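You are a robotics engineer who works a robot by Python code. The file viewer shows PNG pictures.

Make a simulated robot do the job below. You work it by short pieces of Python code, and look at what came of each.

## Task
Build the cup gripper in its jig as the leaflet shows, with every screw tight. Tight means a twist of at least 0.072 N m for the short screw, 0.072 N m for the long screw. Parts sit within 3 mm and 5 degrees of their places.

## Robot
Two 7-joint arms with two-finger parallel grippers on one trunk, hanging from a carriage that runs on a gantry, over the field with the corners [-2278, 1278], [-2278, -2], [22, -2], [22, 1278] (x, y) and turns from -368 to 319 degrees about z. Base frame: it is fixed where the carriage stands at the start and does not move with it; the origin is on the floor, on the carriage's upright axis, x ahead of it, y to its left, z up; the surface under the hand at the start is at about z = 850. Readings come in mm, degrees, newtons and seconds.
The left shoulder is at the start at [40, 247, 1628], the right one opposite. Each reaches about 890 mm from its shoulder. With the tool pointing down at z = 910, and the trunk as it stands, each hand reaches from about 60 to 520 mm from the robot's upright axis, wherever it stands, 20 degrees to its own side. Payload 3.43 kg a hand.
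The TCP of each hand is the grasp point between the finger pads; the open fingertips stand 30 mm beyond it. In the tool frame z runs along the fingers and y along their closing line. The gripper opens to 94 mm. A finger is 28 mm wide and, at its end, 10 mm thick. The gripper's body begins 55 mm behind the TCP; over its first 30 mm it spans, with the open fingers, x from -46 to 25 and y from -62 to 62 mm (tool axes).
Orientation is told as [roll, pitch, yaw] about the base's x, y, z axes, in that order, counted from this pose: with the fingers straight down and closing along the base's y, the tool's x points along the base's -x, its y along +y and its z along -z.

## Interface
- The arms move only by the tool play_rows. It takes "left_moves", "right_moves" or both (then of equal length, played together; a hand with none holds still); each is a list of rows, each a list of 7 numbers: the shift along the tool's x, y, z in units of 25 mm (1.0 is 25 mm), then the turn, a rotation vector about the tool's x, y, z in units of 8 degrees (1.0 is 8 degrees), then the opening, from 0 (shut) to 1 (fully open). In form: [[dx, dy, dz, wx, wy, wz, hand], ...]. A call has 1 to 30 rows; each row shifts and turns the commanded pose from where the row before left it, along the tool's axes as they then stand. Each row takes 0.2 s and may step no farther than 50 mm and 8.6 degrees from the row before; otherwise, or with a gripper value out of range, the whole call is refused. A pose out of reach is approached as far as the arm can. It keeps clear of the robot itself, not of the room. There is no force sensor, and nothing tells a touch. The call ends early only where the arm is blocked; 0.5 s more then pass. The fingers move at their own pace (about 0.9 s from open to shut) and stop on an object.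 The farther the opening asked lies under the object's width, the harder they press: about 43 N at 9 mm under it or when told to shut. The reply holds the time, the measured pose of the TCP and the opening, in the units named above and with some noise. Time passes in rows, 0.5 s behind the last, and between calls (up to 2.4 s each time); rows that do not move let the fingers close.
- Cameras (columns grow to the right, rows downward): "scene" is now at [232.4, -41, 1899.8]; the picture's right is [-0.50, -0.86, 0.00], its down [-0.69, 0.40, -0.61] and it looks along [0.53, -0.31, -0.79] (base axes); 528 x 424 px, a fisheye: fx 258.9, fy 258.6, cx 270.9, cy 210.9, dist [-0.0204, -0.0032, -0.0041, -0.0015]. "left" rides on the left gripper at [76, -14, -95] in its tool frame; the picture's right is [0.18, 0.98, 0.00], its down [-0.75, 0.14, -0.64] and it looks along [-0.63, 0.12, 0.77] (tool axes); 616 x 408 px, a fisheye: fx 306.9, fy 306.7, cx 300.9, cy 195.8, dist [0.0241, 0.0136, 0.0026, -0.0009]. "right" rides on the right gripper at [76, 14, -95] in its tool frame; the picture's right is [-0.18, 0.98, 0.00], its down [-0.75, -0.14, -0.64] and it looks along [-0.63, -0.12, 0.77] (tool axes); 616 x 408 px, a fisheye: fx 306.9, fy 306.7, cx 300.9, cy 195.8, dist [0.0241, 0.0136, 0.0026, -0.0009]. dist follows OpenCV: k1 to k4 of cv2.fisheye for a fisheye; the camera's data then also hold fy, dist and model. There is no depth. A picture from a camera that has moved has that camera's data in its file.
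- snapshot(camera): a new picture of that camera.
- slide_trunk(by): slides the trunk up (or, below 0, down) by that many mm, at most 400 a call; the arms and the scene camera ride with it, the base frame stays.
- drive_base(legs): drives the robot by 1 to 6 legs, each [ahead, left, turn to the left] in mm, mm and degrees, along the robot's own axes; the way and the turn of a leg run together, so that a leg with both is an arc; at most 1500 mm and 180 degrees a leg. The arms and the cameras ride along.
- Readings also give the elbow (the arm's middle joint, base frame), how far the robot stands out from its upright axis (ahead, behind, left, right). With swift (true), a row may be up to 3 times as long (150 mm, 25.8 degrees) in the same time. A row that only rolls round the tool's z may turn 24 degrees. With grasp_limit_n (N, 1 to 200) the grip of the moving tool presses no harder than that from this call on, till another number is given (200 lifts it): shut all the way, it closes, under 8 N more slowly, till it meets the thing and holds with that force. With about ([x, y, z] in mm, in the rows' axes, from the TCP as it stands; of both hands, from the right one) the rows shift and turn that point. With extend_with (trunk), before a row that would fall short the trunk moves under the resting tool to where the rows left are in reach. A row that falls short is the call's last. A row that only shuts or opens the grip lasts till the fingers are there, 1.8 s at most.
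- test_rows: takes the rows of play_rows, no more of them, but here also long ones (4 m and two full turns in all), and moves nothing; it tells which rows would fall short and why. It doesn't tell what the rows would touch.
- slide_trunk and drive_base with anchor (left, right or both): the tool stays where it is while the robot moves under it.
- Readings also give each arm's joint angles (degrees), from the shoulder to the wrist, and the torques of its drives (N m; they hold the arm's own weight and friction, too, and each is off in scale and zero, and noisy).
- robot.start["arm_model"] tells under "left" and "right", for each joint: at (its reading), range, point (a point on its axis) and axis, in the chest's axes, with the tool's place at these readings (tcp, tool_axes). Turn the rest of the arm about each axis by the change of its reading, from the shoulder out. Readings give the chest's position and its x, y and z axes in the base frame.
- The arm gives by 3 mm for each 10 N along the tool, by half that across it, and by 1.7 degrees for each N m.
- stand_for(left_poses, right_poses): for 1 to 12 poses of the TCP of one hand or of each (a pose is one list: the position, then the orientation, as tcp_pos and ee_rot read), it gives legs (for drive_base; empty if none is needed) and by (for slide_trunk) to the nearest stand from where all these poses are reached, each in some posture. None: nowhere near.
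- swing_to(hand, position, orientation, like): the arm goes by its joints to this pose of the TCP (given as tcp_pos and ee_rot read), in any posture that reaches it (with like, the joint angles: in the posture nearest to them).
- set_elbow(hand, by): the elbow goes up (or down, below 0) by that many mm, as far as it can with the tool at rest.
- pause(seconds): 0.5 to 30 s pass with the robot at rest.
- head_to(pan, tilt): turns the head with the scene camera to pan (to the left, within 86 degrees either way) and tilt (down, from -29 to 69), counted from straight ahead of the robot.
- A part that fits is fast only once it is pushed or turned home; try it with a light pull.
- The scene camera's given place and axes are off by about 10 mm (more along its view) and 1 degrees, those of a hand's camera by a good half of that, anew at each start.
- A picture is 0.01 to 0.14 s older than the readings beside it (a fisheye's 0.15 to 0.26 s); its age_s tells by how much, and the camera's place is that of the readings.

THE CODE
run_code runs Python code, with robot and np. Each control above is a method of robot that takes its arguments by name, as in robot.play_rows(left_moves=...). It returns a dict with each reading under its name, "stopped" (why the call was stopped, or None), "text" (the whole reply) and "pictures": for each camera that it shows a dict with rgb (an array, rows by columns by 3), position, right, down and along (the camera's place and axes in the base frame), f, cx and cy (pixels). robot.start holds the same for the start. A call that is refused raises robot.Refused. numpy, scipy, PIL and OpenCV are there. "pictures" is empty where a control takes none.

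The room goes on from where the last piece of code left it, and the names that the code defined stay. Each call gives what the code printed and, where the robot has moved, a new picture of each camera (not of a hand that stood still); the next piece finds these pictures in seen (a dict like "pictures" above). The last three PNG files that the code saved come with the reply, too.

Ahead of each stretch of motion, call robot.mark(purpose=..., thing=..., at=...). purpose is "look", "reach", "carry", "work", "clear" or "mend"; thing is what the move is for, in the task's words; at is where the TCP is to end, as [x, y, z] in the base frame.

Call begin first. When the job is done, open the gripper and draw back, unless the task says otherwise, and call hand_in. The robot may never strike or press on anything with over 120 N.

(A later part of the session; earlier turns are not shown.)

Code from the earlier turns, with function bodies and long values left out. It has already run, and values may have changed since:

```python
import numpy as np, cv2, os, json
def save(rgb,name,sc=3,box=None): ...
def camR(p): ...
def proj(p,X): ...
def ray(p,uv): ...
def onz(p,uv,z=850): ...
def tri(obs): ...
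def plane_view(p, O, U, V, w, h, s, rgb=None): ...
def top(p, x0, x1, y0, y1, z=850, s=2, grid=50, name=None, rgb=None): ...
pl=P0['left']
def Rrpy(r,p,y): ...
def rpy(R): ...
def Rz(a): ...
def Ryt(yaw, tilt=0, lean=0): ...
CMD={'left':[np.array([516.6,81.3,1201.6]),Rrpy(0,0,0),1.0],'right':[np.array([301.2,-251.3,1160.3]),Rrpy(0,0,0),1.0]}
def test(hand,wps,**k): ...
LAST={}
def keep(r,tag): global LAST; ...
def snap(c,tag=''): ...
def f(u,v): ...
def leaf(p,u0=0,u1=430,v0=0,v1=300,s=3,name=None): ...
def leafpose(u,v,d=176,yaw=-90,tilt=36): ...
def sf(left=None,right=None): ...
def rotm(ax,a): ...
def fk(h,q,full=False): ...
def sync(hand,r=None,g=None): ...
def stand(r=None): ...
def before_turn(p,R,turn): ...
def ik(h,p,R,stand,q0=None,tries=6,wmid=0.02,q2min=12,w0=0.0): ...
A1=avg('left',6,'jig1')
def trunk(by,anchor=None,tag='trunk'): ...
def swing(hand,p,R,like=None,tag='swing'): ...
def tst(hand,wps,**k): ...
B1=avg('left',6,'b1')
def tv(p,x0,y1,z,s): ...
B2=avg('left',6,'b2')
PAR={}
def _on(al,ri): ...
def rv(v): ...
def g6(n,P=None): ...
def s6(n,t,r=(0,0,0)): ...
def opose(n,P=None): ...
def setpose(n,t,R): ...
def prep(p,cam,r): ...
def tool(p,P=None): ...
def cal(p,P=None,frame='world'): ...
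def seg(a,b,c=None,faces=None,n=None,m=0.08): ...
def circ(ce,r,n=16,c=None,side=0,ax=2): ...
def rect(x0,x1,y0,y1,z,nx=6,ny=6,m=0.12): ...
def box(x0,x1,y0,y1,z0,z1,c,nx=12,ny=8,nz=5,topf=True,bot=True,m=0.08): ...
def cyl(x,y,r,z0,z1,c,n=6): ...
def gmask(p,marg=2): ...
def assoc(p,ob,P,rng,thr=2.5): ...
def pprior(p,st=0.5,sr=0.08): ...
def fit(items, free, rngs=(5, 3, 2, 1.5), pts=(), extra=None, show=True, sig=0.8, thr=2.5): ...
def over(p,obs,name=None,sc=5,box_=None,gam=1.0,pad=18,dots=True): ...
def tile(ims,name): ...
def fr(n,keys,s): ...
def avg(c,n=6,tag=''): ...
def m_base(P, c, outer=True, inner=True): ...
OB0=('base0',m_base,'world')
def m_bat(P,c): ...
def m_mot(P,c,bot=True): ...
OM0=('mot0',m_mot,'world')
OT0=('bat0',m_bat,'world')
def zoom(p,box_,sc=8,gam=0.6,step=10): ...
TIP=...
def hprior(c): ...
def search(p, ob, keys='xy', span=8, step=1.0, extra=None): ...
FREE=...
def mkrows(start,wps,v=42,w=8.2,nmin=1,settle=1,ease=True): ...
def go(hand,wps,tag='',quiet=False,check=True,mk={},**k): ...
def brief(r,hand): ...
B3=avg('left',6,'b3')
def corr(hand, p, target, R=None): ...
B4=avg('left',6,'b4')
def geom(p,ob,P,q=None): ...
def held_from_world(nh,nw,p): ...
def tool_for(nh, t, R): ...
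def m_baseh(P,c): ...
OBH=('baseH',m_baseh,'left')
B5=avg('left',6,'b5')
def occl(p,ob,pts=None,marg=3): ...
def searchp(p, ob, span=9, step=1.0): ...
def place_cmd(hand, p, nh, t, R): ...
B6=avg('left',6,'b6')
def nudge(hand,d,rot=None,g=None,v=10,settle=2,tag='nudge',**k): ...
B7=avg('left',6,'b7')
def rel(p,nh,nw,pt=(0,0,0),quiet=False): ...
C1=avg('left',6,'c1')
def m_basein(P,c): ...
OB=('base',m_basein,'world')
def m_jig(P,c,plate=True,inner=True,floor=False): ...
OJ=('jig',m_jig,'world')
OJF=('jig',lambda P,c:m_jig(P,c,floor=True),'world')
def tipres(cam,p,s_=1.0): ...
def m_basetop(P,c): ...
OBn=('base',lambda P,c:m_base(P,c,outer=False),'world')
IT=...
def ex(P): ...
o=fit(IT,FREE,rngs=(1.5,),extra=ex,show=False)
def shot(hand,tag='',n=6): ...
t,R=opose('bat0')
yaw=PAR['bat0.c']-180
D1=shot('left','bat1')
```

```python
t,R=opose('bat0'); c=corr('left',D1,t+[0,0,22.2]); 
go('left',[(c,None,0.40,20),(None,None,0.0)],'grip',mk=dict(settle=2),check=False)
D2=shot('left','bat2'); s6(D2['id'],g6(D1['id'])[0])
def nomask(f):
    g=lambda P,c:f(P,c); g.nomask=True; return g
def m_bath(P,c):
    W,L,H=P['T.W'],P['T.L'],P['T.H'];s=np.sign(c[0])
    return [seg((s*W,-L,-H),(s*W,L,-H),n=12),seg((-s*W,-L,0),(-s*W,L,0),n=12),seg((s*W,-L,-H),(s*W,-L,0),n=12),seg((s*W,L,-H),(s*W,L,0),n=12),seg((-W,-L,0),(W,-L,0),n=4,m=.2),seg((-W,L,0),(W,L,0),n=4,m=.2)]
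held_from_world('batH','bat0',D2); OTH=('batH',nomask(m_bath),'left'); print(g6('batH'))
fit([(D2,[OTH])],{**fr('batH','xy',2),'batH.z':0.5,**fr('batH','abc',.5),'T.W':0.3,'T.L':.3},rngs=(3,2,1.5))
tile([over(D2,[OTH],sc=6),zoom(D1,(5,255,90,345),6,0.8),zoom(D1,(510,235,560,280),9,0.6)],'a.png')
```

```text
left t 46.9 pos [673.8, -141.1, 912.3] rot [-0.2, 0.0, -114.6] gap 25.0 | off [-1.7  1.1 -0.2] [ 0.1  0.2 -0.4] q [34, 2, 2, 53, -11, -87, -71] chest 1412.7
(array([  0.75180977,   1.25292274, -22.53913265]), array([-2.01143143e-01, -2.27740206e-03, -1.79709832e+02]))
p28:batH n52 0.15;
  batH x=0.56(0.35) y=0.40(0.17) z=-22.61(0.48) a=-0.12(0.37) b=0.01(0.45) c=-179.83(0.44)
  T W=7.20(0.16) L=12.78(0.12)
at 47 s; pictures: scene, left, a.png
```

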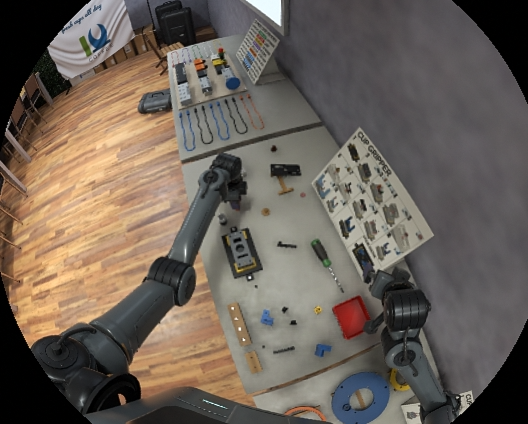

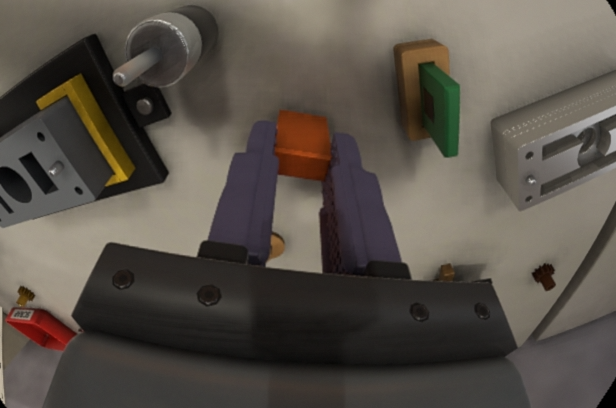

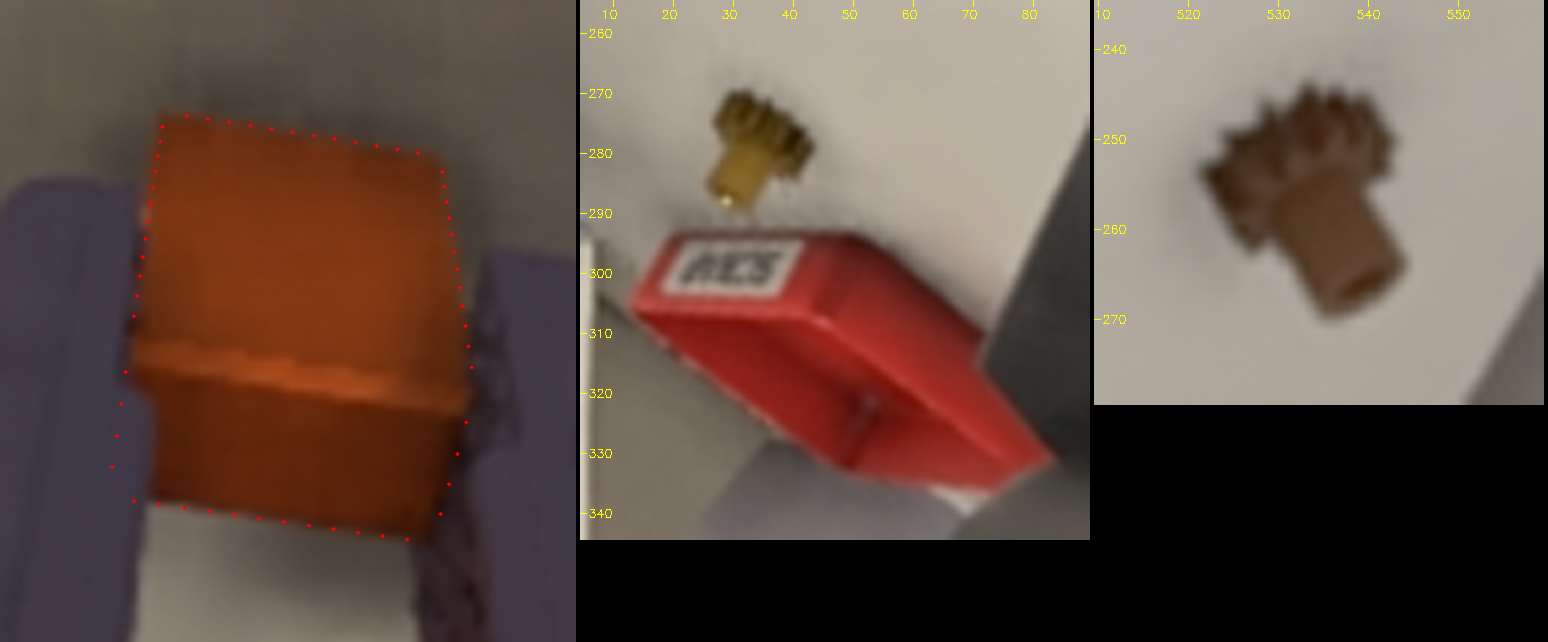

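```python
def wpose(n,loc,yaw=0):
    t,R=opose(n); return t+R@np.array(loc,float),R@Rz(yaw)
def place_cmd(hand,p,nh,t,R,bias=None):
    tt,RT=tool_for(nh,t,R);t0,Q=tool(p);c=p['cmd']
    return tt+(c[0]-t0),RT@Q.T@c[1]
t,R=wpose('base',(30,0,PAR['T.H']+3))
c,Rc=place_cmd('left',D2,'batH',t,R); print(c,rpy(Rc))
robot.mark(purpose='carry',thing='battery',at=[float(c[0]),float(c[1]),float(c[2]-34)])
c0=CMD['left'][0]
go('left',[(c0+[0,0,35],None,0),((620,-140,974),Ryt(-140),0),(c+[3,-2,14],Rc,0),(c,Rc,0,10)],'carry',mk=dict(settle=2))
def check(hand,held,targets,tag,pt,hfree=None,marg=2,rng=(4,3,2,1.5),search_=0,prev=None,sp=2):
    p=shot(hand,tag)
    if prev is not None: s6(p['id'],g6(prev['id'])[0])
    if held:
        fit([(p,[held])],hfree or {**fr(held[0],'xy',.5),held[0]+'.z':.2,**fr(held[0],'abc',.3)},rngs=(2.5,1.5))
        occl(p,held,marg=marg)
    if search_: searchp(p,targets[0],span=search_)
    fit([(p,targets)],pprior(p,sp,0.08),rngs=rng)
    if held: p['rel']=rel(p,held[0],targets[0][0],pt)
    return p
OB=('base',m_basein,'world')
D3=check('left',OTH,[OB],'bat3',(0,0,-PAR['T.H']),search_=3)
over(D3,[OB,OTH],'a.png',sc=4,box_=(220,0,420,230),gam=0.7);
```

```text
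[ 533.29534482 -105.2576047   960.66818107] [ 8.09438176e-02  1.14976643e-02 -1.79666618e+02]
left t 50.0 pos [533.9, -104.0, 959.3] rot [0.4, 0.2, -179.9] gap 25.0 | off [ 0.6  1.3 -1.4] [-0.3 -0.2 -0.2] q [11, -10, 11, 94, -41, -107, -114] chest 1413.2
p29:batH n52 0.17;
  batH x=0.64(0.19) y=0.39(0.14) z=-22.61(0.19) a=-0.12(0.26) b=0.06(0.24) c=-179.84(0.29)
p29:base n75 0.15;
  p29 -0.82 -0.03 -0.37 0.00 0.01 0.02
held point in base [30.21 -2.01  1.4 ] rot [-0.52 -0.12  0.21]
at 50 s; pictures: scene, left, a.png
```

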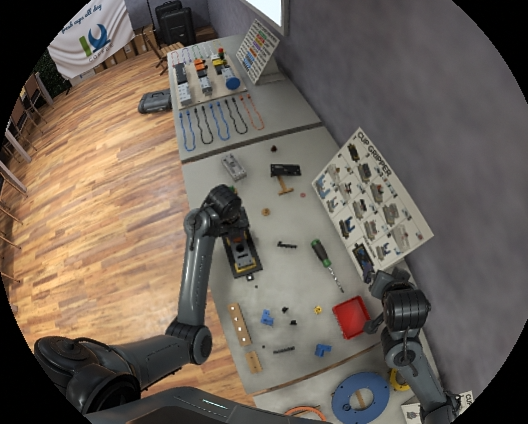

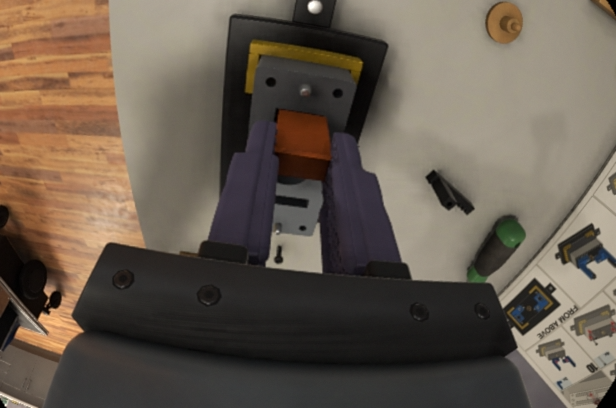

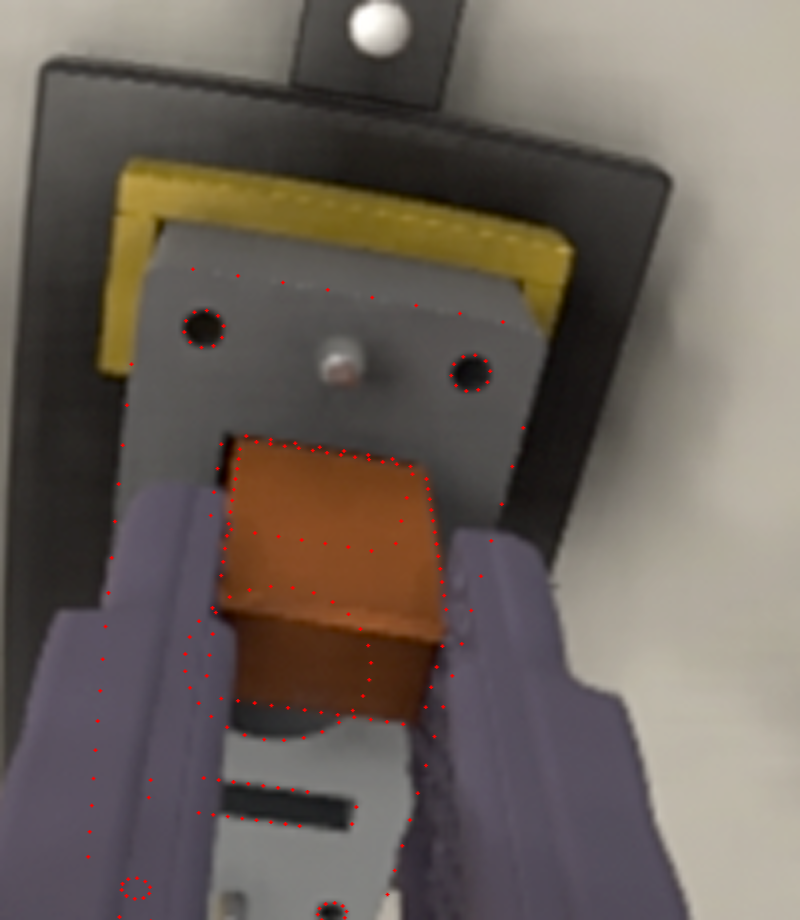

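```python
nudge('left',(-0.2,1.5,0),(0.4,0.05,-0.1))
D4=check('left',OTH,[OB],'bat4',(0,0,-PAR['T.H']),prev=D3)
over(D4,[OB,OTH],'a.png',sc=8,box_=(250,70,370,160),gam=0.7,dots=False);
```

```text
left t 50.7 pos [532.6, -102.3, 959.5] rot [-0.3, -0.1, -179.9] gap 25.0 | off [-0.5  1.5 -1.2] [-0.   0.1 -0.1] q [11, -10, 11, 94, -41, -108, -114] chest 1413.1
p30:batH n52 0.14;
  batH x=0.56(0.18) y=0.35(0.13) z=-22.61(0.19) a=-0.10(0.26) b=-0.00(0.24) c=-179.87(0.29)
p30:base n73 0.19;
  p30 -0.92 -0.93 -0.80 0.00 0.01 0.03
held point in base [29.49 -0.    1.14] rot [0.19 0.12 0.11]
at 51 s; pictures: scene, a.png
```

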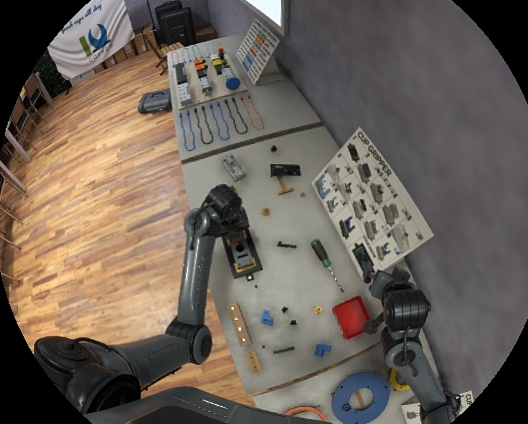

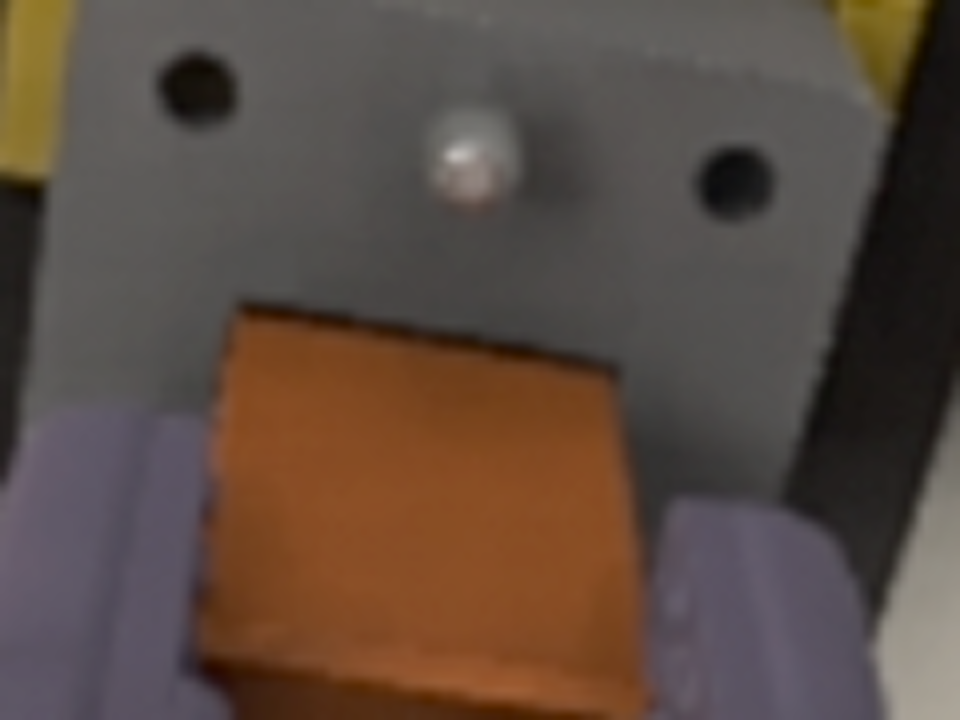

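```python
def off(hand): return np.array(LAST[hand+'_tcp_pos'])-CMD[hand][0]
def descend(hand,pre,d1,d2,v1=2.5,v2=8,lim=1.8,dirn=(0,0,-1)):
    dirn=np.array(dirn,float);o0=off(hand);c=CMD[hand][0]+np.array(pre,float)
    w=([(c,None,None)] if np.linalg.norm(pre)>0 else [])+[(c+dirn*d1,None,None,v1)]
    go(hand,w,mk=dict(settle=0,ease=False),check=False);print('  tau',LAST[hand+'_joint torques'])
    lag=-(off(hand)-o0)@dirn
    if lag>lim: print('RESISTS',round(lag,1)); return False
    if d2>0:
        c=CMD[hand][0]
        go(hand,([(c+dirn*(d2-6),None,None,v2)] if d2>8 else [])+[(c+dirn*d2,None,None,3)],mk=dict(settle=0,ease=False),check=False);print('  tau',LAST[hand+'_joint torques'],'lag',round(-(off(hand)-o0)@dirn,1))
    return True
descend('left',(0.4,0,0),5,27.5)
```

```text
left t 51.8 pos [532.2, -101.6, 954.6] rot [-0.3, -0.1, -179.9] gap 25.0 | off [-1.3  2.2 -1.1] [-0.   0.1 -0.1] q [11, -9, 11, 93, -41, -107, -114] chest 1413.1
  tau [13.88, -1.97, -2.88, 8.44, 0.14, 0.16, -0.06]
left t 53.0 pos [533.3, -101.6, 926.1] rot [-0.2, -0.1, -179.9] gap 25.0 | off [-0.2  2.2 -2.1] [-0.1  0.1 -0.1] q [11, -6, 9, 90, -41, -102, -112] chest 1413.2
  tau [12.84, -0.75, -1.91, 7.84, 0.09, 0.16, -0.01] lag -0.9
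at 53 s; pictures: scene, left
```

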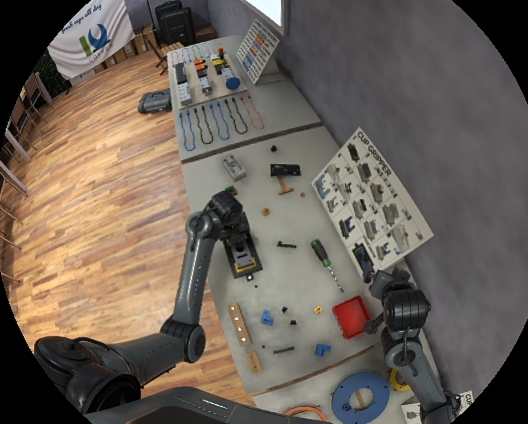

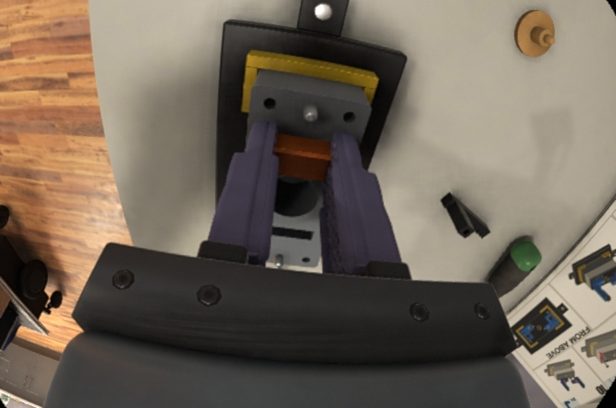

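```python
nudge('left',(0,0,-3.5),v=2,settle=1); print(LAST['left_joint torques'])
D5=shot('left','bat5'); s6(D5['id'],g6(D4['id'])[0])
def m_bath2(P,c):
    W,L,H=P['T.W'],P['T.L'],P['T.H'];s=np.sign(c[0])
    return [seg((-s*W,-L+3,0),(-s*W,L-3,0),n=12)]
z0=PAR['batH.z'];fit([(D5,[('batH',nomask(m_bath2),'left')])],{'batH.z':2},rngs=(2.5,1.5)); 
occl(D5,OTH);fit([(D5,[OB])],pprior(D5,2,.08),rngs=(3,2,1.5)); rel(D5,'batH','base',(0,0,-PAR['T.H'])); print('tips above base',tool(D5)[0][2]-PAR['F.z']-PAR['base.z'])
```

```text
left t 53.9 pos [533.3, -101.6, 926.0] rot [-0.1, 0.0, -179.8] gap 25.0 | off [-0.2  2.2  1.3] [-0.2 -0.  -0. ] q [10, -6, 9, 90, -41, -102, -112] chest 1414.1
[10.19, -0.76, -1.77, 5.84, 0.28, 0.91, 0.0]
p31:batH n12 0.09;
  batH z=-22.66(0.29)
p31:base n71 0.17;
  p31 -0.90 -1.11 0.20 -0.00 0.01 0.02
held point in base [ 30.01  -0.14 -30.34] rot [0.01 0.01 0.14]
tips above base 3.0885487300777186
at 54 s; pictures: scene
```

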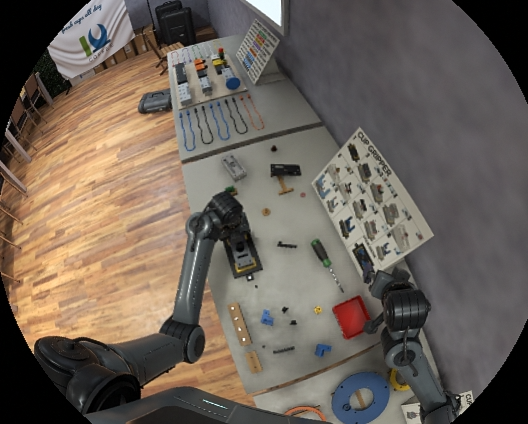

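```python
b=tv(B1,580,60,880,4)
tile([zoom(D2,(385,30,470,165),6,0.8),zoom(B4,(40,120,155,225),6,0.8)],'a.png')
PAR.update({'G.W':3,'G.L':17,'G.H':40})
X,e=tri([(cal(B1),b(725,713)[1]),(cal(D2),(458,81))]);print(X,e)
X,e=tri([(cal(B1),b(728,858)[1]),(cal(D2),(458,154))]);print(X,e)
```

```text
[ 744.90411853 -114.22440486  894.76478303] [array([ 0.8, -0.7]), array([1.1, 2.2])]
[ 745.24187257 -148.33733667  895.17847205] [array([ 0.1, -0.2]), array([0.3, 0.3])]
at 54 s; pictures: a.png
```

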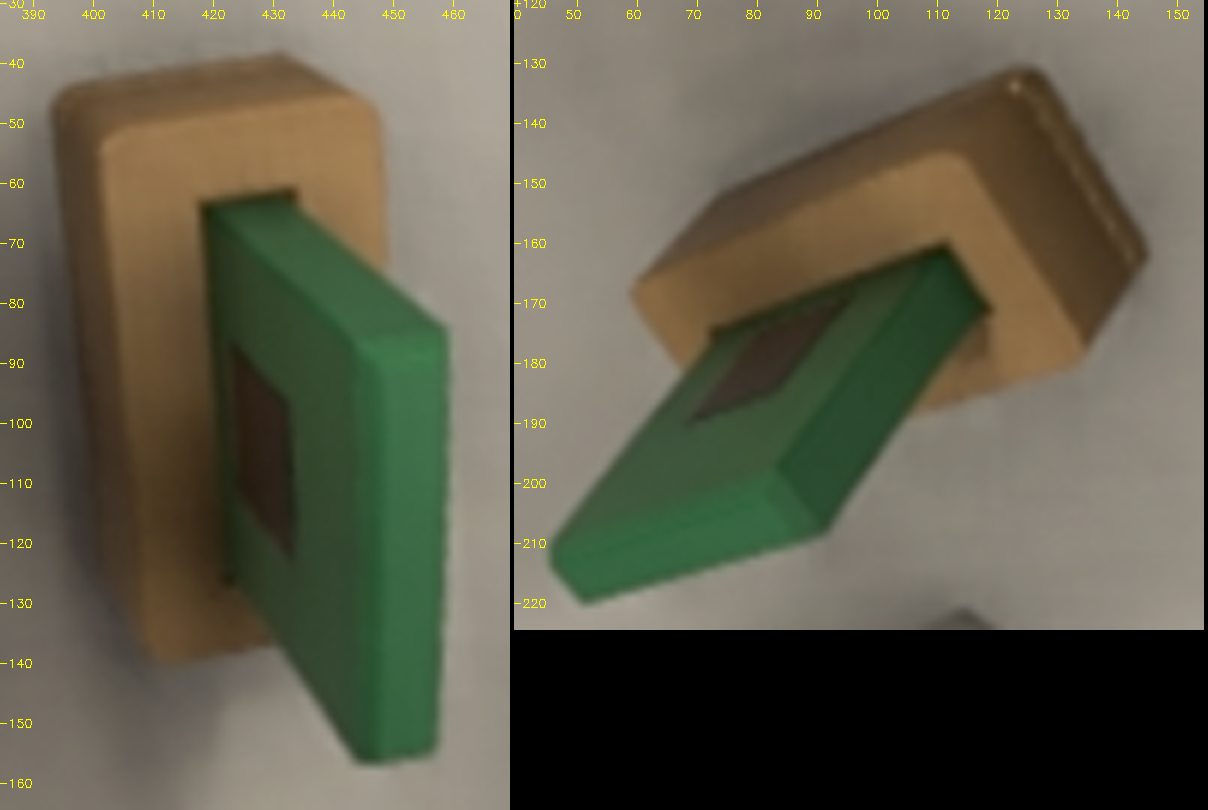

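```python
def m_pcb(P,c,vis=28):
    W,L=P['G.W'],P['G.L'];return box(-W,W,-L,L,-vis,0,c,nx=3,ny=10,nz=8,bot=False,m=0.2)
s6('pcb0',(741.6,-131.3,895));PAR['G.W']=3.4;OG0=('pcb0',m_pcb,'world')
s6(B4['id'],g6(B3['id'])[0])
fit([(p,[OG0]) for p in(B1,B3,B4,D1,D2)],{**fr('pcb0','xyzabc',2),'G.W':1,'G.L':1,**{B4['id']+'.'+k:.5 for k in'xyz'},**{D2['id']+'.'+k:.5 for k in'xyz'}},rngs=(3,2,1.5))
t,R=opose('pcb0')
print(tst('left',[(CMD['left'][0]+[0,0,30],None,.5),(t+[0,0,55],Ryt(-180),.6),(t+[0,0,22],None,.6)]))
for st in [stand(),(22,0,-35.3,1390),(22,0,-45,1413)]:
    print([ (ik('left',p,Ryt(-180),st,q0=LAST['left_joint angles'],tries=1,q2min=-5)[0].round(0).tolist()) for p in (t+[0,0,22],(472,-104,975))])
```

```text
p16:pcb0 n43 0.26; p19:pcb0 n43 0.18; p20:pcb0 n19 1.28; p27:pcb0 n47 0.21; p28:pcb0 n42 0.07;
  pcb0 x=742.01(0.20) y=-132.51(0.27) z=894.72(0.35) a=-0.45(0.76) b=-0.40(0.70) c=-0.11(0.44)
  G W=3.26(0.07) L=17.11(0.16)
  p20 0.03 0.36 -0.67
  p28 0.25 0.57 0.20
(10, 'every row is in reach')
[[55.0, 7.0, -0.0, 18.0, -12.0, -72.0, -138.0], [3.0, 2.0, -14.0, 107.0, 8.0, -109.0, -139.0]]
[[53.0, 9.0, -2.0, 25.0, -30.0, -76.0, -122.0], [4.0, 3.0, -14.0, 110.0, 9.0, -113.0, -139.0]]
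[[40.0, 17.0, 10.0, 40.0, -41.0, -81.0, -113.0], [-5.0, 4.0, -4.0, 115.0, 10.0, -110.0, -139.0]]
at 54 s; pictures: scene
```

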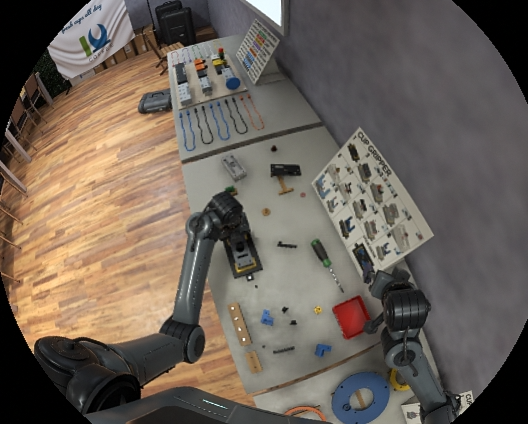

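```python
c=CMD['left'][0]; t,R=opose('pcb0')
robot.mark(purpose='clear',thing='battery',at=[533,-104,965])
go('left',[(c+[0,0,3.5],None,0),(None,None,0.42)],mk=dict(settle=0),check=False,quiet=True)
robot.mark(purpose='reach',thing='circuit board',at=[float(t[0]),float(t[1]),917])
go('left',[(c+[2,0,28],None,0.45),((600,-125,968),None,0.52),((700,-133,965),None,0.52),(t+[0,-1,42],Ryt(-180),0.52)],mk=dict(settle=2))
E1=check('left',None,[OG0],'pcb1',None,search_=3); print(tool(E1)[0]-t)
over(E1,[OG0],'a.png',sc=6,pad=30);
```

```text
left t 57.2 pos [741.2, -132.9, 934.8] rot [-0.1, -0.1, -179.8] gap 48.5 | off [-0.8  0.6 -1.9] [0.1 0.1 0.2] q [53, 8, -1, 24, -25, -76, -126] chest 1413.9
p32:pcb0 n40 0.28;
  p32 1.72 1.29 0.55 -0.00 -0.00 0.00
[-2.59900842e-01 -1.24634003e-02  4.07969604e+01]
at 57 s; pictures: scene, left, a.png
```

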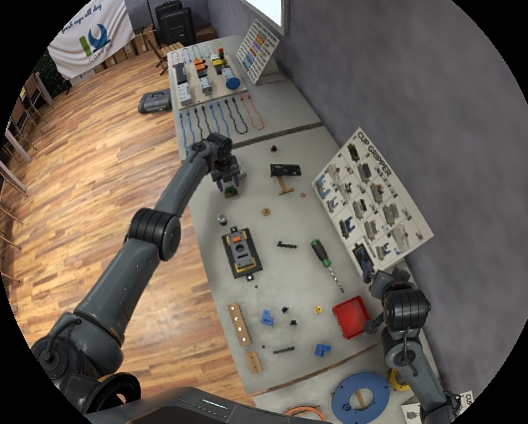

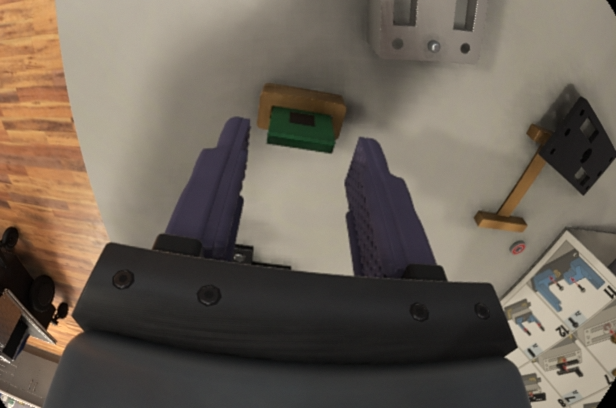

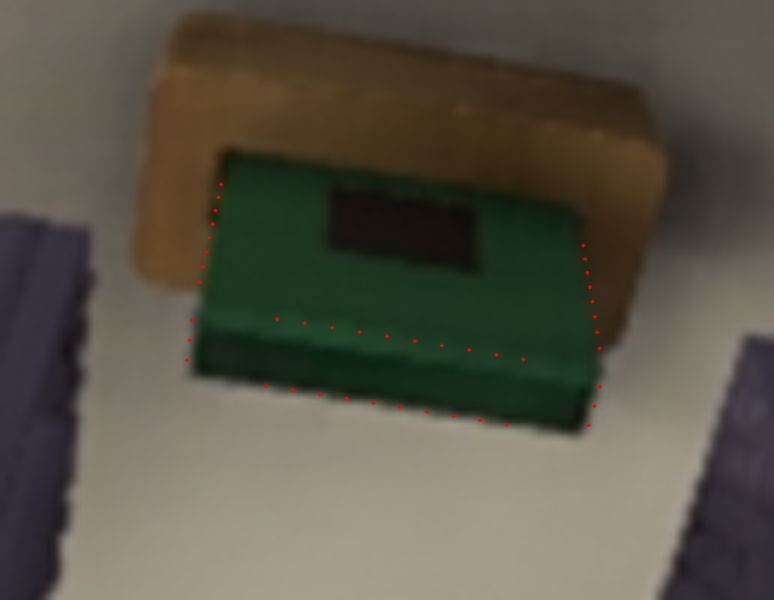

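```python
t,R=opose('pcb0'); c=corr('left',E1,t+[0,0,22.3])
go('left',[(c,None,0.47,15),(None,None,0.0)],'grip',mk=dict(settle=1),check=False)
E2=shot('left','pcb2'); s6(E2['id'],g6(E1['id'])[0]); held_from_world('pcbH','pcb0',E2); print(g6('pcbH'))
robot.mark(purpose='carry',thing='circuit board',at=[473,-104,927])
go('left',[(c+[0,0,16],None,0,8),(c+[-8,0,40],None,0,20)],mk=dict(settle=2),check=False)
E3=shot('left','pcb3')
def m_pcbh(P,c):
    W,L,H=P['G.W'],P['G.L'],P['G.H'];s=np.sign(c[0])
    return [seg((s*W,-L,-H),(s*W,L,-H),n=12),seg((-s*W,-L,0),(-s*W,L,0),n=12,m=.15),seg((s*W,-L,-H),(s*W,-L,-8),n=10),seg((s*W,L,-H),(s*W,L,-8),n=10)]
OGH=('pcbH',nomask(m_pcbh),'left'); PAR['G.H']=41
fit([(E3,[OGH])],{**fr('pcbH','xy',1),'pcbH.z':0.3,**fr('pcbH','abc',.3),'G.H':3,'G.L':.2},rngs=(3,2,1.5))
over(E3,[OGH],'a.png',sc=7,pad=15,gam=.7);
```

```text
left t 59.0 pos [741.9, -132.3, 917.0] rot [0.1, -0.3, 179.7] gap 32.7 | off [-0.4  1.2 -1.2] [-0.1  0.3 -0.3] q [57, 7, -2, 13, -17, -70, -134] chest 1413.9
(array([ 2.70927952e-03,  7.61858622e-01, -2.28511528e+01]), array([  -0.36175089,   -0.63754263, -179.82154072]))
left t 60.7 pos [735.3, -133.3, 956.1] rot [0.1, -0.3, 179.8] gap 32.7 | off [ 1.   0.2 -2.1] [-0.1  0.3 -0.2] q [50, 8, 2, 33, -34, -82, -118] chest 1413.9
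p34:pcbH n43 0.11;
  pcbH x=-0.16(0.23) y=0.12(0.18) z=-22.89(0.29) a=-0.25(0.27) b=-0.62(0.29) c=-179.78(0.28)
  G H=41.15(0.59) L=17.04(0.11)
at 61 s; pictures: scene, left, a.png
```

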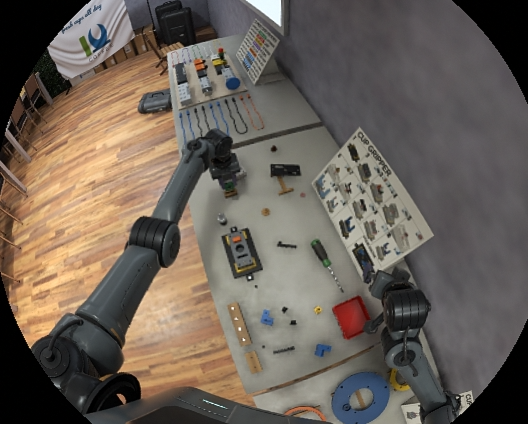

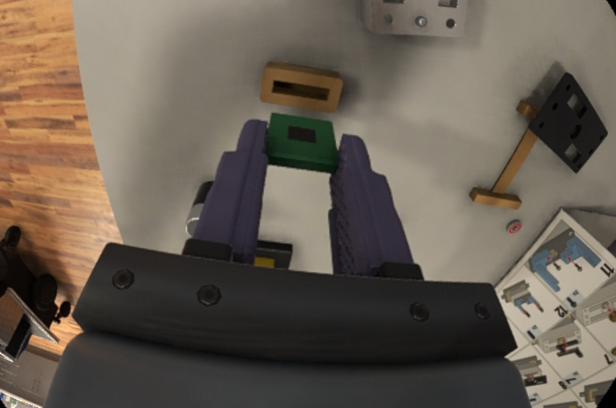

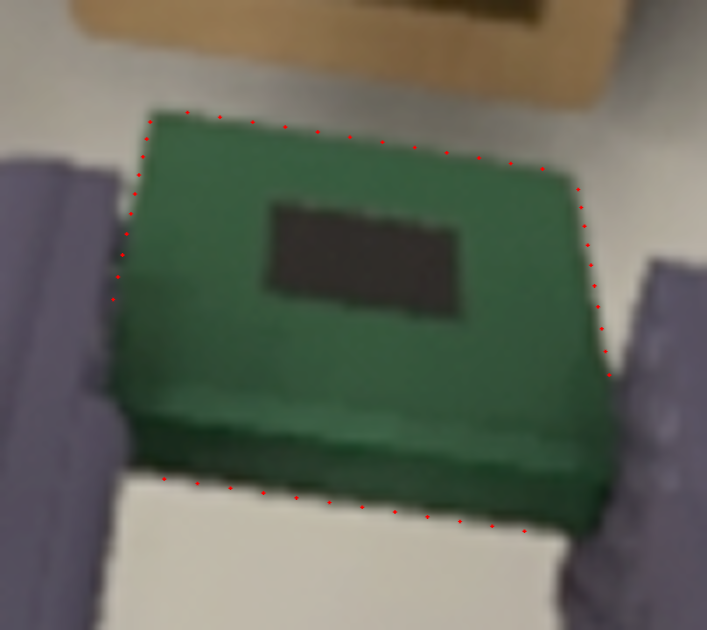

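```python
t,R=wpose('base',(-28,0,PAR['G.H']+2.5)); c,Rc=place_cmd('left',D4,'pcbH',t,R); print(c,rpy(Rc))
go('left',[((640,-132,980),Rc,0),((520,-112,984),Rc,0),(c+[4,0,16],Rc,0),(c,Rc,0,10)],'carry',mk=dict(settle=2))
def m_base_nobat(P,c):
    E=[circ((sx*P['B.hx'],sy*P['B.hy'],0),P['B.hr'],10) for sx in(-1,1) for sy in(-1,1)]
    return E+[circ((0,0,0),P['B.mr'],28)]+rect(-P['B.L'],P['B.L'],-P['B.W'],P['B.W'],0,20,8)
OB2=('base',m_base_nobat,'world')
E4=check('left',OGH,[OB2],'pcb4',(0,0,-PAR['G.H']),search_=3,prev=D4)
over(E4,[OB,OGH],'a.png',sc=5,box_=(220,10,400,190),gam=0.7);
```

```text
[ 474.98740512 -103.99181462  963.04619194] [  -0.27554628   -0.52584769 -179.96320249]
left t 64.0 pos [474.8, -102.1, 961.0] rot [0.0, -0.9, 179.6] gap 32.7 | off [-0.2  1.9 -2. ] [-0.3  0.4 -0.4] q [2, -4, -4, 105, -13, -108, -129] chest 1413.7
p35:pcbH n44 0.21;
  pcbH x=-0.20(0.18) y=-0.02(0.23) z=-22.89(0.19) a=-0.20(0.29) b=-0.53(0.25) c=-179.73(0.29)
p35:base n57 0.13;
  p35 -0.40 -0.98 -0.55 -0.00 0.00 0.02
held point in base [-27.51  -0.16   1.38] rot [-0.17  0.36 -0.24]
at 64 s; pictures: scene, left, a.png
```

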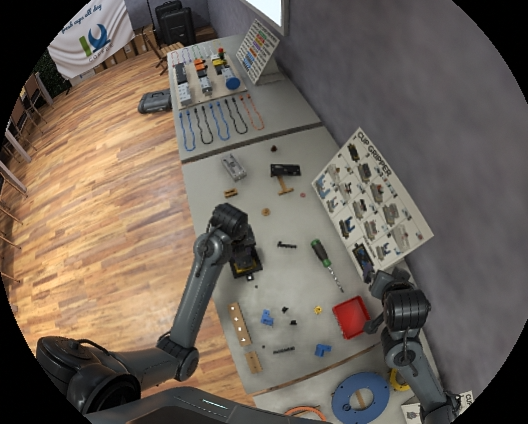

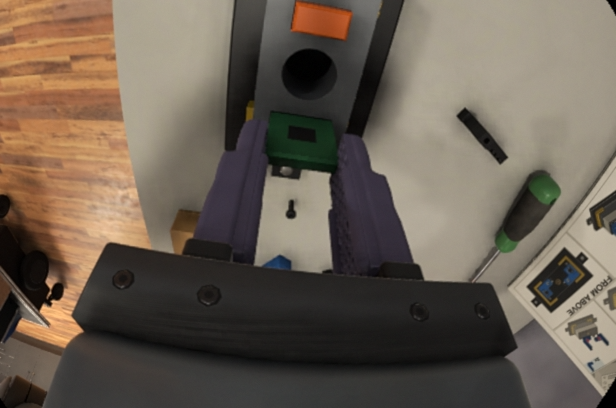

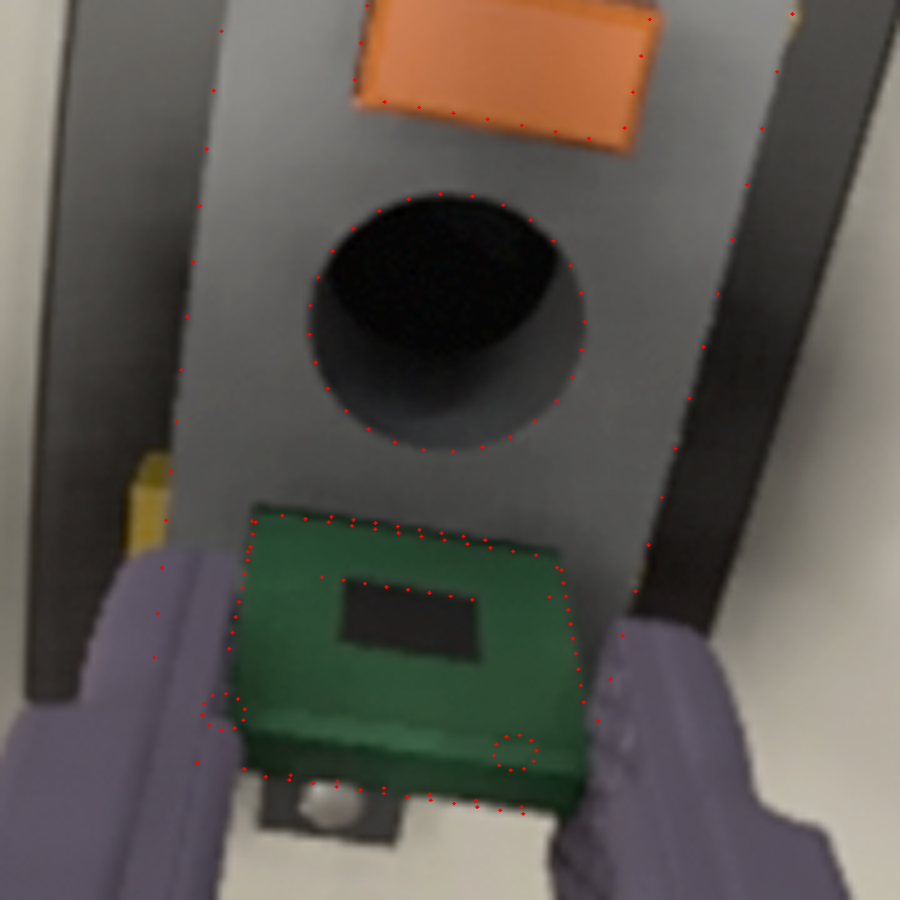

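```python
ok=descend('left',(-0.35,0.15,0),5,29.5)
E5=shot('left','pcb5'); s6(E5['id'],g6(E4['id'])[0]); occl(E5,OGH)
fit([(E5,[OB2])],pprior(E5,1,.08),rngs=(3,2,1.5)); rel(E5,'pcbH','base',(0,0,-PAR['G.H'])); print('tips above base',tool(E5)[0][2]-PAR['F.z']-PAR['base.z'])
```

```text
left t 65.0 pos [474.5, -102.9, 957.0] rot [0.0, -0.9, 179.7] gap 32.7 | off [-0.1  0.9 -1. ] [-0.3  0.4 -0.3] q [2, -4, -4, 104, -13, -107, -128] chest 1413.7
  tau [10.45, -2.19, -2.1, 9.12, 0.11, 0.17, -0.06]
left t 66.2 pos [474.7, -102.2, 928.4] rot [0.0, -0.9, 179.6] gap 32.7 | off [ 0.1  1.6 -0.1] [-0.3  0.4 -0.4] q [1, -3, -4, 100, -13, -103, -128] chest 1413.8
  tau [9.61, -2.56, -1.19, 7.85, 0.04, 0.43, -0.09] lag 1.9
p36:base n56 0.23;
  p36 -1.07 -1.00 0.79 -0.00 0.02 0.03
held point in base [-28.48   0.64 -29.32] rot [-0.17  0.32 -0.28]
tips above base 5.064925085392133
at 66 s; pictures: scene, left
```

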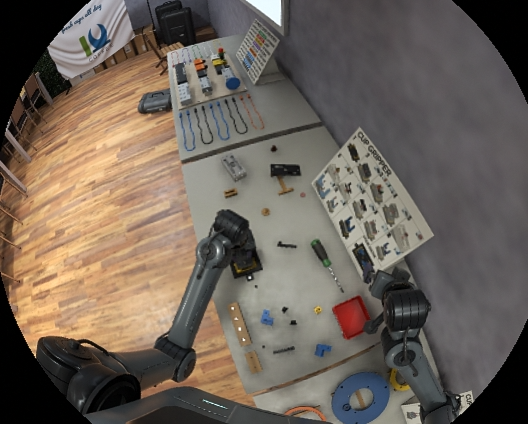

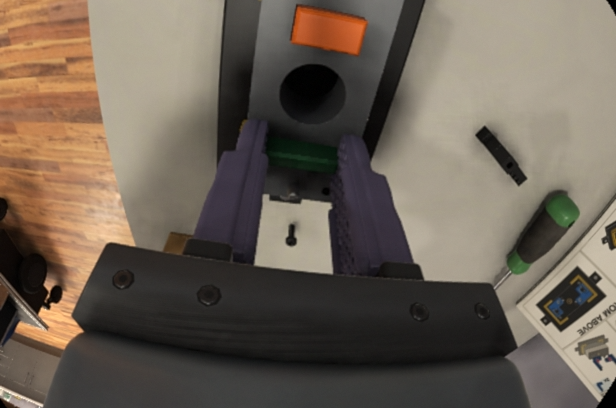

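```python
nudge('left',(0,0,-2.2),v=2.2,settle=0); print(LAST['left_joint torques'])
c=CMD['left'][0]; t,R=opose('mot0')
robot.mark(purpose='clear',thing='circuit board',at=[475,-104,965])
go('left',[(c+[0,0,4],None,0),(None,None,0.5)],mk=dict(settle=0),check=False,quiet=True)
robot.mark(purpose='reach',thing='motor',at=[float(t[0]),float(t[1]),914])
go('left',[(c+[3,0,30],None,0.5),((560,-85,968),Ryt(-180),0.48),(t+[0,-1,70],Ryt(-180),0.48),(t+[0,-1,45],Ryt(-180),0.48)],mk=dict(settle=2))
F1=check('left',None,[OM0],'mot1',None,search_=3); print(tool(F1)[0]-t)
tile([over(F1,[OM0],sc=7,pad=25),zoom(D2,(105,0,225,95),6,0.8)],'a.png')
```

```text
left t 66.7 pos [474.8, -102.3, 928.3] rot [0.1, -1.0, 179.6] gap 32.7 | off [0.2 1.5 2. ] [-0.4  0.5 -0.4] q [1, -3, -4, 100, -13, -103, -128] chest 1413.9
[8.57, -1.5, -1.19, 5.46, 0.17, 0.78, -0.03]
left t 69.7 pos [634.7, -75.3, 935.6] rot [0.1, -0.2, 179.5] gap 45.1 | off [-0.   1.  -2.8] [-0.1  0.2 -0.5] q [20, 1, 9, 78, -16, -98, -138] chest 1413.7
p37:mot0 n51 0.17;
  p37 1.97 -0.43 0.83 -0.00 -0.00 -0.00
[ 0.38208767 -0.65060512 43.42943508]
at 70 s; pictures: scene, left, a.png
```

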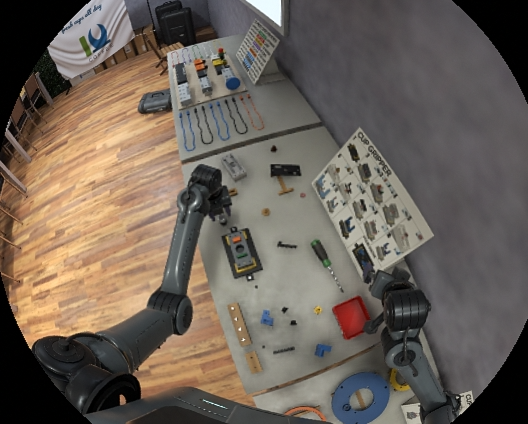

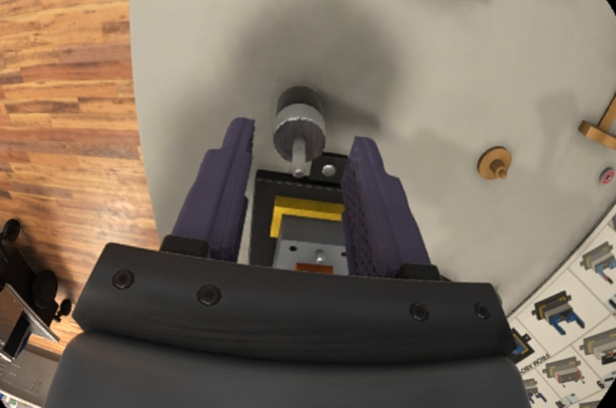

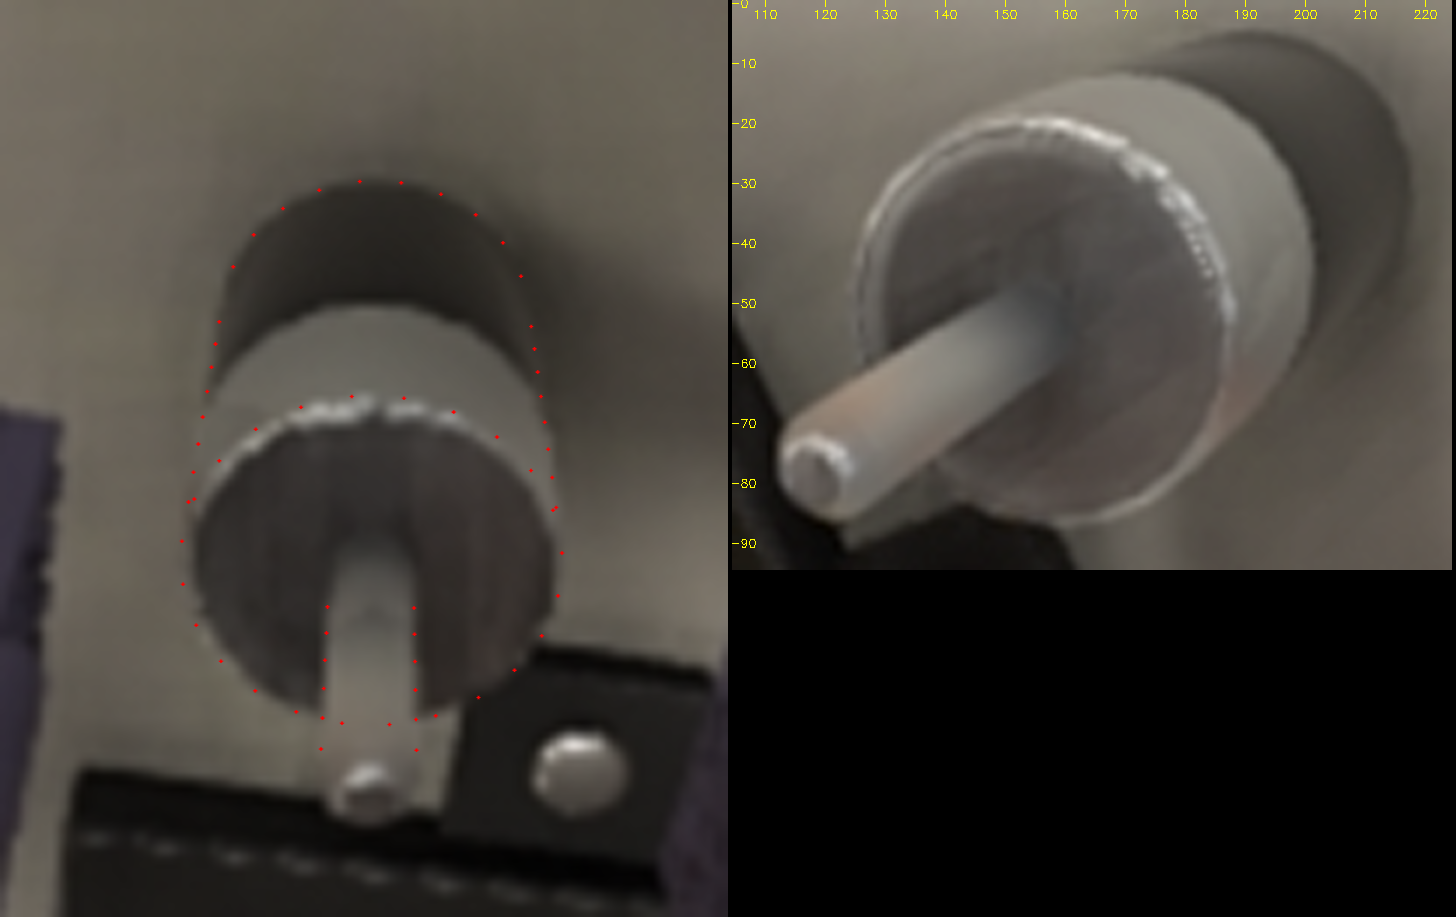

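```python
t,R=opose('mot0'); c=corr('left',F1,t+[0,0,20.8])
go('left',[(c,None,0.42,15),(None,None,0.0)],'grip',mk=dict(settle=1),check=False)
F2=shot('left','mot2'); s6(F2['id'],g6(F1['id'])[0]); held_from_world('motH','mot0',F2); a,A=opose('motH'); setpose('motH',a,A@Rz(-PAR['motH.c'])); print(g6('motH'))
def m_moth(P,c):
    r=P['M.r'];E=[circ((0,0,-P['M.H']),r,32,c,1)]+cyl(0,0,r,-P['M.H'],-12,c,8)+cyl(0,0,P['M.sr'],3,P['M.sH']-3,c,8)
    e=circ((0,0,-P['M.g']),r,32,c,1);E.append((e[0],e[1],e[2]&(np.abs(e[0][:,1])<10)))
    e=circ((0,0,-0.5),r,32,c,-1);E.append((e[0],e[1],e[2]&(np.abs(e[0][:,1])<10)&(np.abs(e[0][:,1])>5)))
    return E
PAR['M.g']=17
OMH=('motH',nomask(m_moth),'left')
fit([(F2,[OMH])],{**fr('motH','xy',1),'motH.z':0.4,**fr('motH','ab',.3),'M.g':2,'M.r':.2},rngs=(3,2,1.5))
t,R=wpose('base',(0,0,PAR['M.H']+2.5),180); c2,Rc=place_cmd('left',E4,'motH',t,R); print(c2,rpy(Rc))
robot.mark(purpose='carry',thing='motor',at=[float(c2[0]),float(c2[1]),float(c2[2]-33)])
go('left',[(c+[0,0,30],None,0),((600,-85,980),Rc,0),((530,-100,986),Rc,0),(c2+[3,0,16],Rc,0),(c2,Rc,0,10)],'carry',mk=dict(settle=2))
def m_base_holes(P,c):
    return [circ((sx*P['B.hx'],sy*P['B.hy'],0),P['B.hr'],10) for sx in(-1,1) for sy in(-1,1)]+rect(-P['B.L'],P['B.L'],-P['B.W'],P['B.W'],0,20,8)
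OB3=('base',m_base_holes,'world')
F3=check('left',OMH,[OB3],'mot3',(0,0,-PAR['M.H']),search_=3,prev=E4,hfree={**fr('motH','xy',.5),'motH.z':.2,**fr('motH','ab',.3)})
over(F3,[OB2,OMH],'a.png',sc=5,box_=(220,10,400,210),gam=0.7);
```

```text
left t 71.6 pos [633.5, -75.0, 914.0] rot [0.0, 0.2, 179.5] gap 26.3 | off [-0.9  0.7 -1.8] [-0.  -0.2 -0.5] q [20, 2, 8, 75, -16, -95, -138] chest 1413.7
(array([  0.03294613,  -0.65167222, -21.40730876]), array([-3.94194842e-02, -2.28242659e-01,  2.80876700e-18]))
p38:motH n55 0.15;
  motH x=-0.24(0.30) y=0.14(0.10) z=-21.39(0.38) a=-0.07(0.20) b=-0.17(0.28)
  M g=15.95(0.54) r=13.81(0.12)
[ 501.77383313 -103.67973221  965.57296766] [-1.72423278e-01  5.40324219e-01 -1.79450129e+02]
left t 73.9 pos [501.5, -102.2, 963.7] rot [-0.3, 0.5, -179.9] gap 26.3 | off [-0.3  1.5 -1.9] [ 0.1  0.  -0.4] q [5, -3, -3, 102, -12, -107, -129] chest 1413.4
p39:motH n60 0.21;
  motH x=-0.26(0.17) y=0.30(0.09) z=-21.37(0.19) a=-0.05(0.18) b=-0.12(0.25)
p39:base n55 0.24;
  p39 -0.48 -0.79 -0.85 -0.00 0.01 0.03
held point in base [0.36 0.39 3.06] rot [ -0.55  -0.59 179.99]
at 74 s; pictures: scene, left, a.png
```

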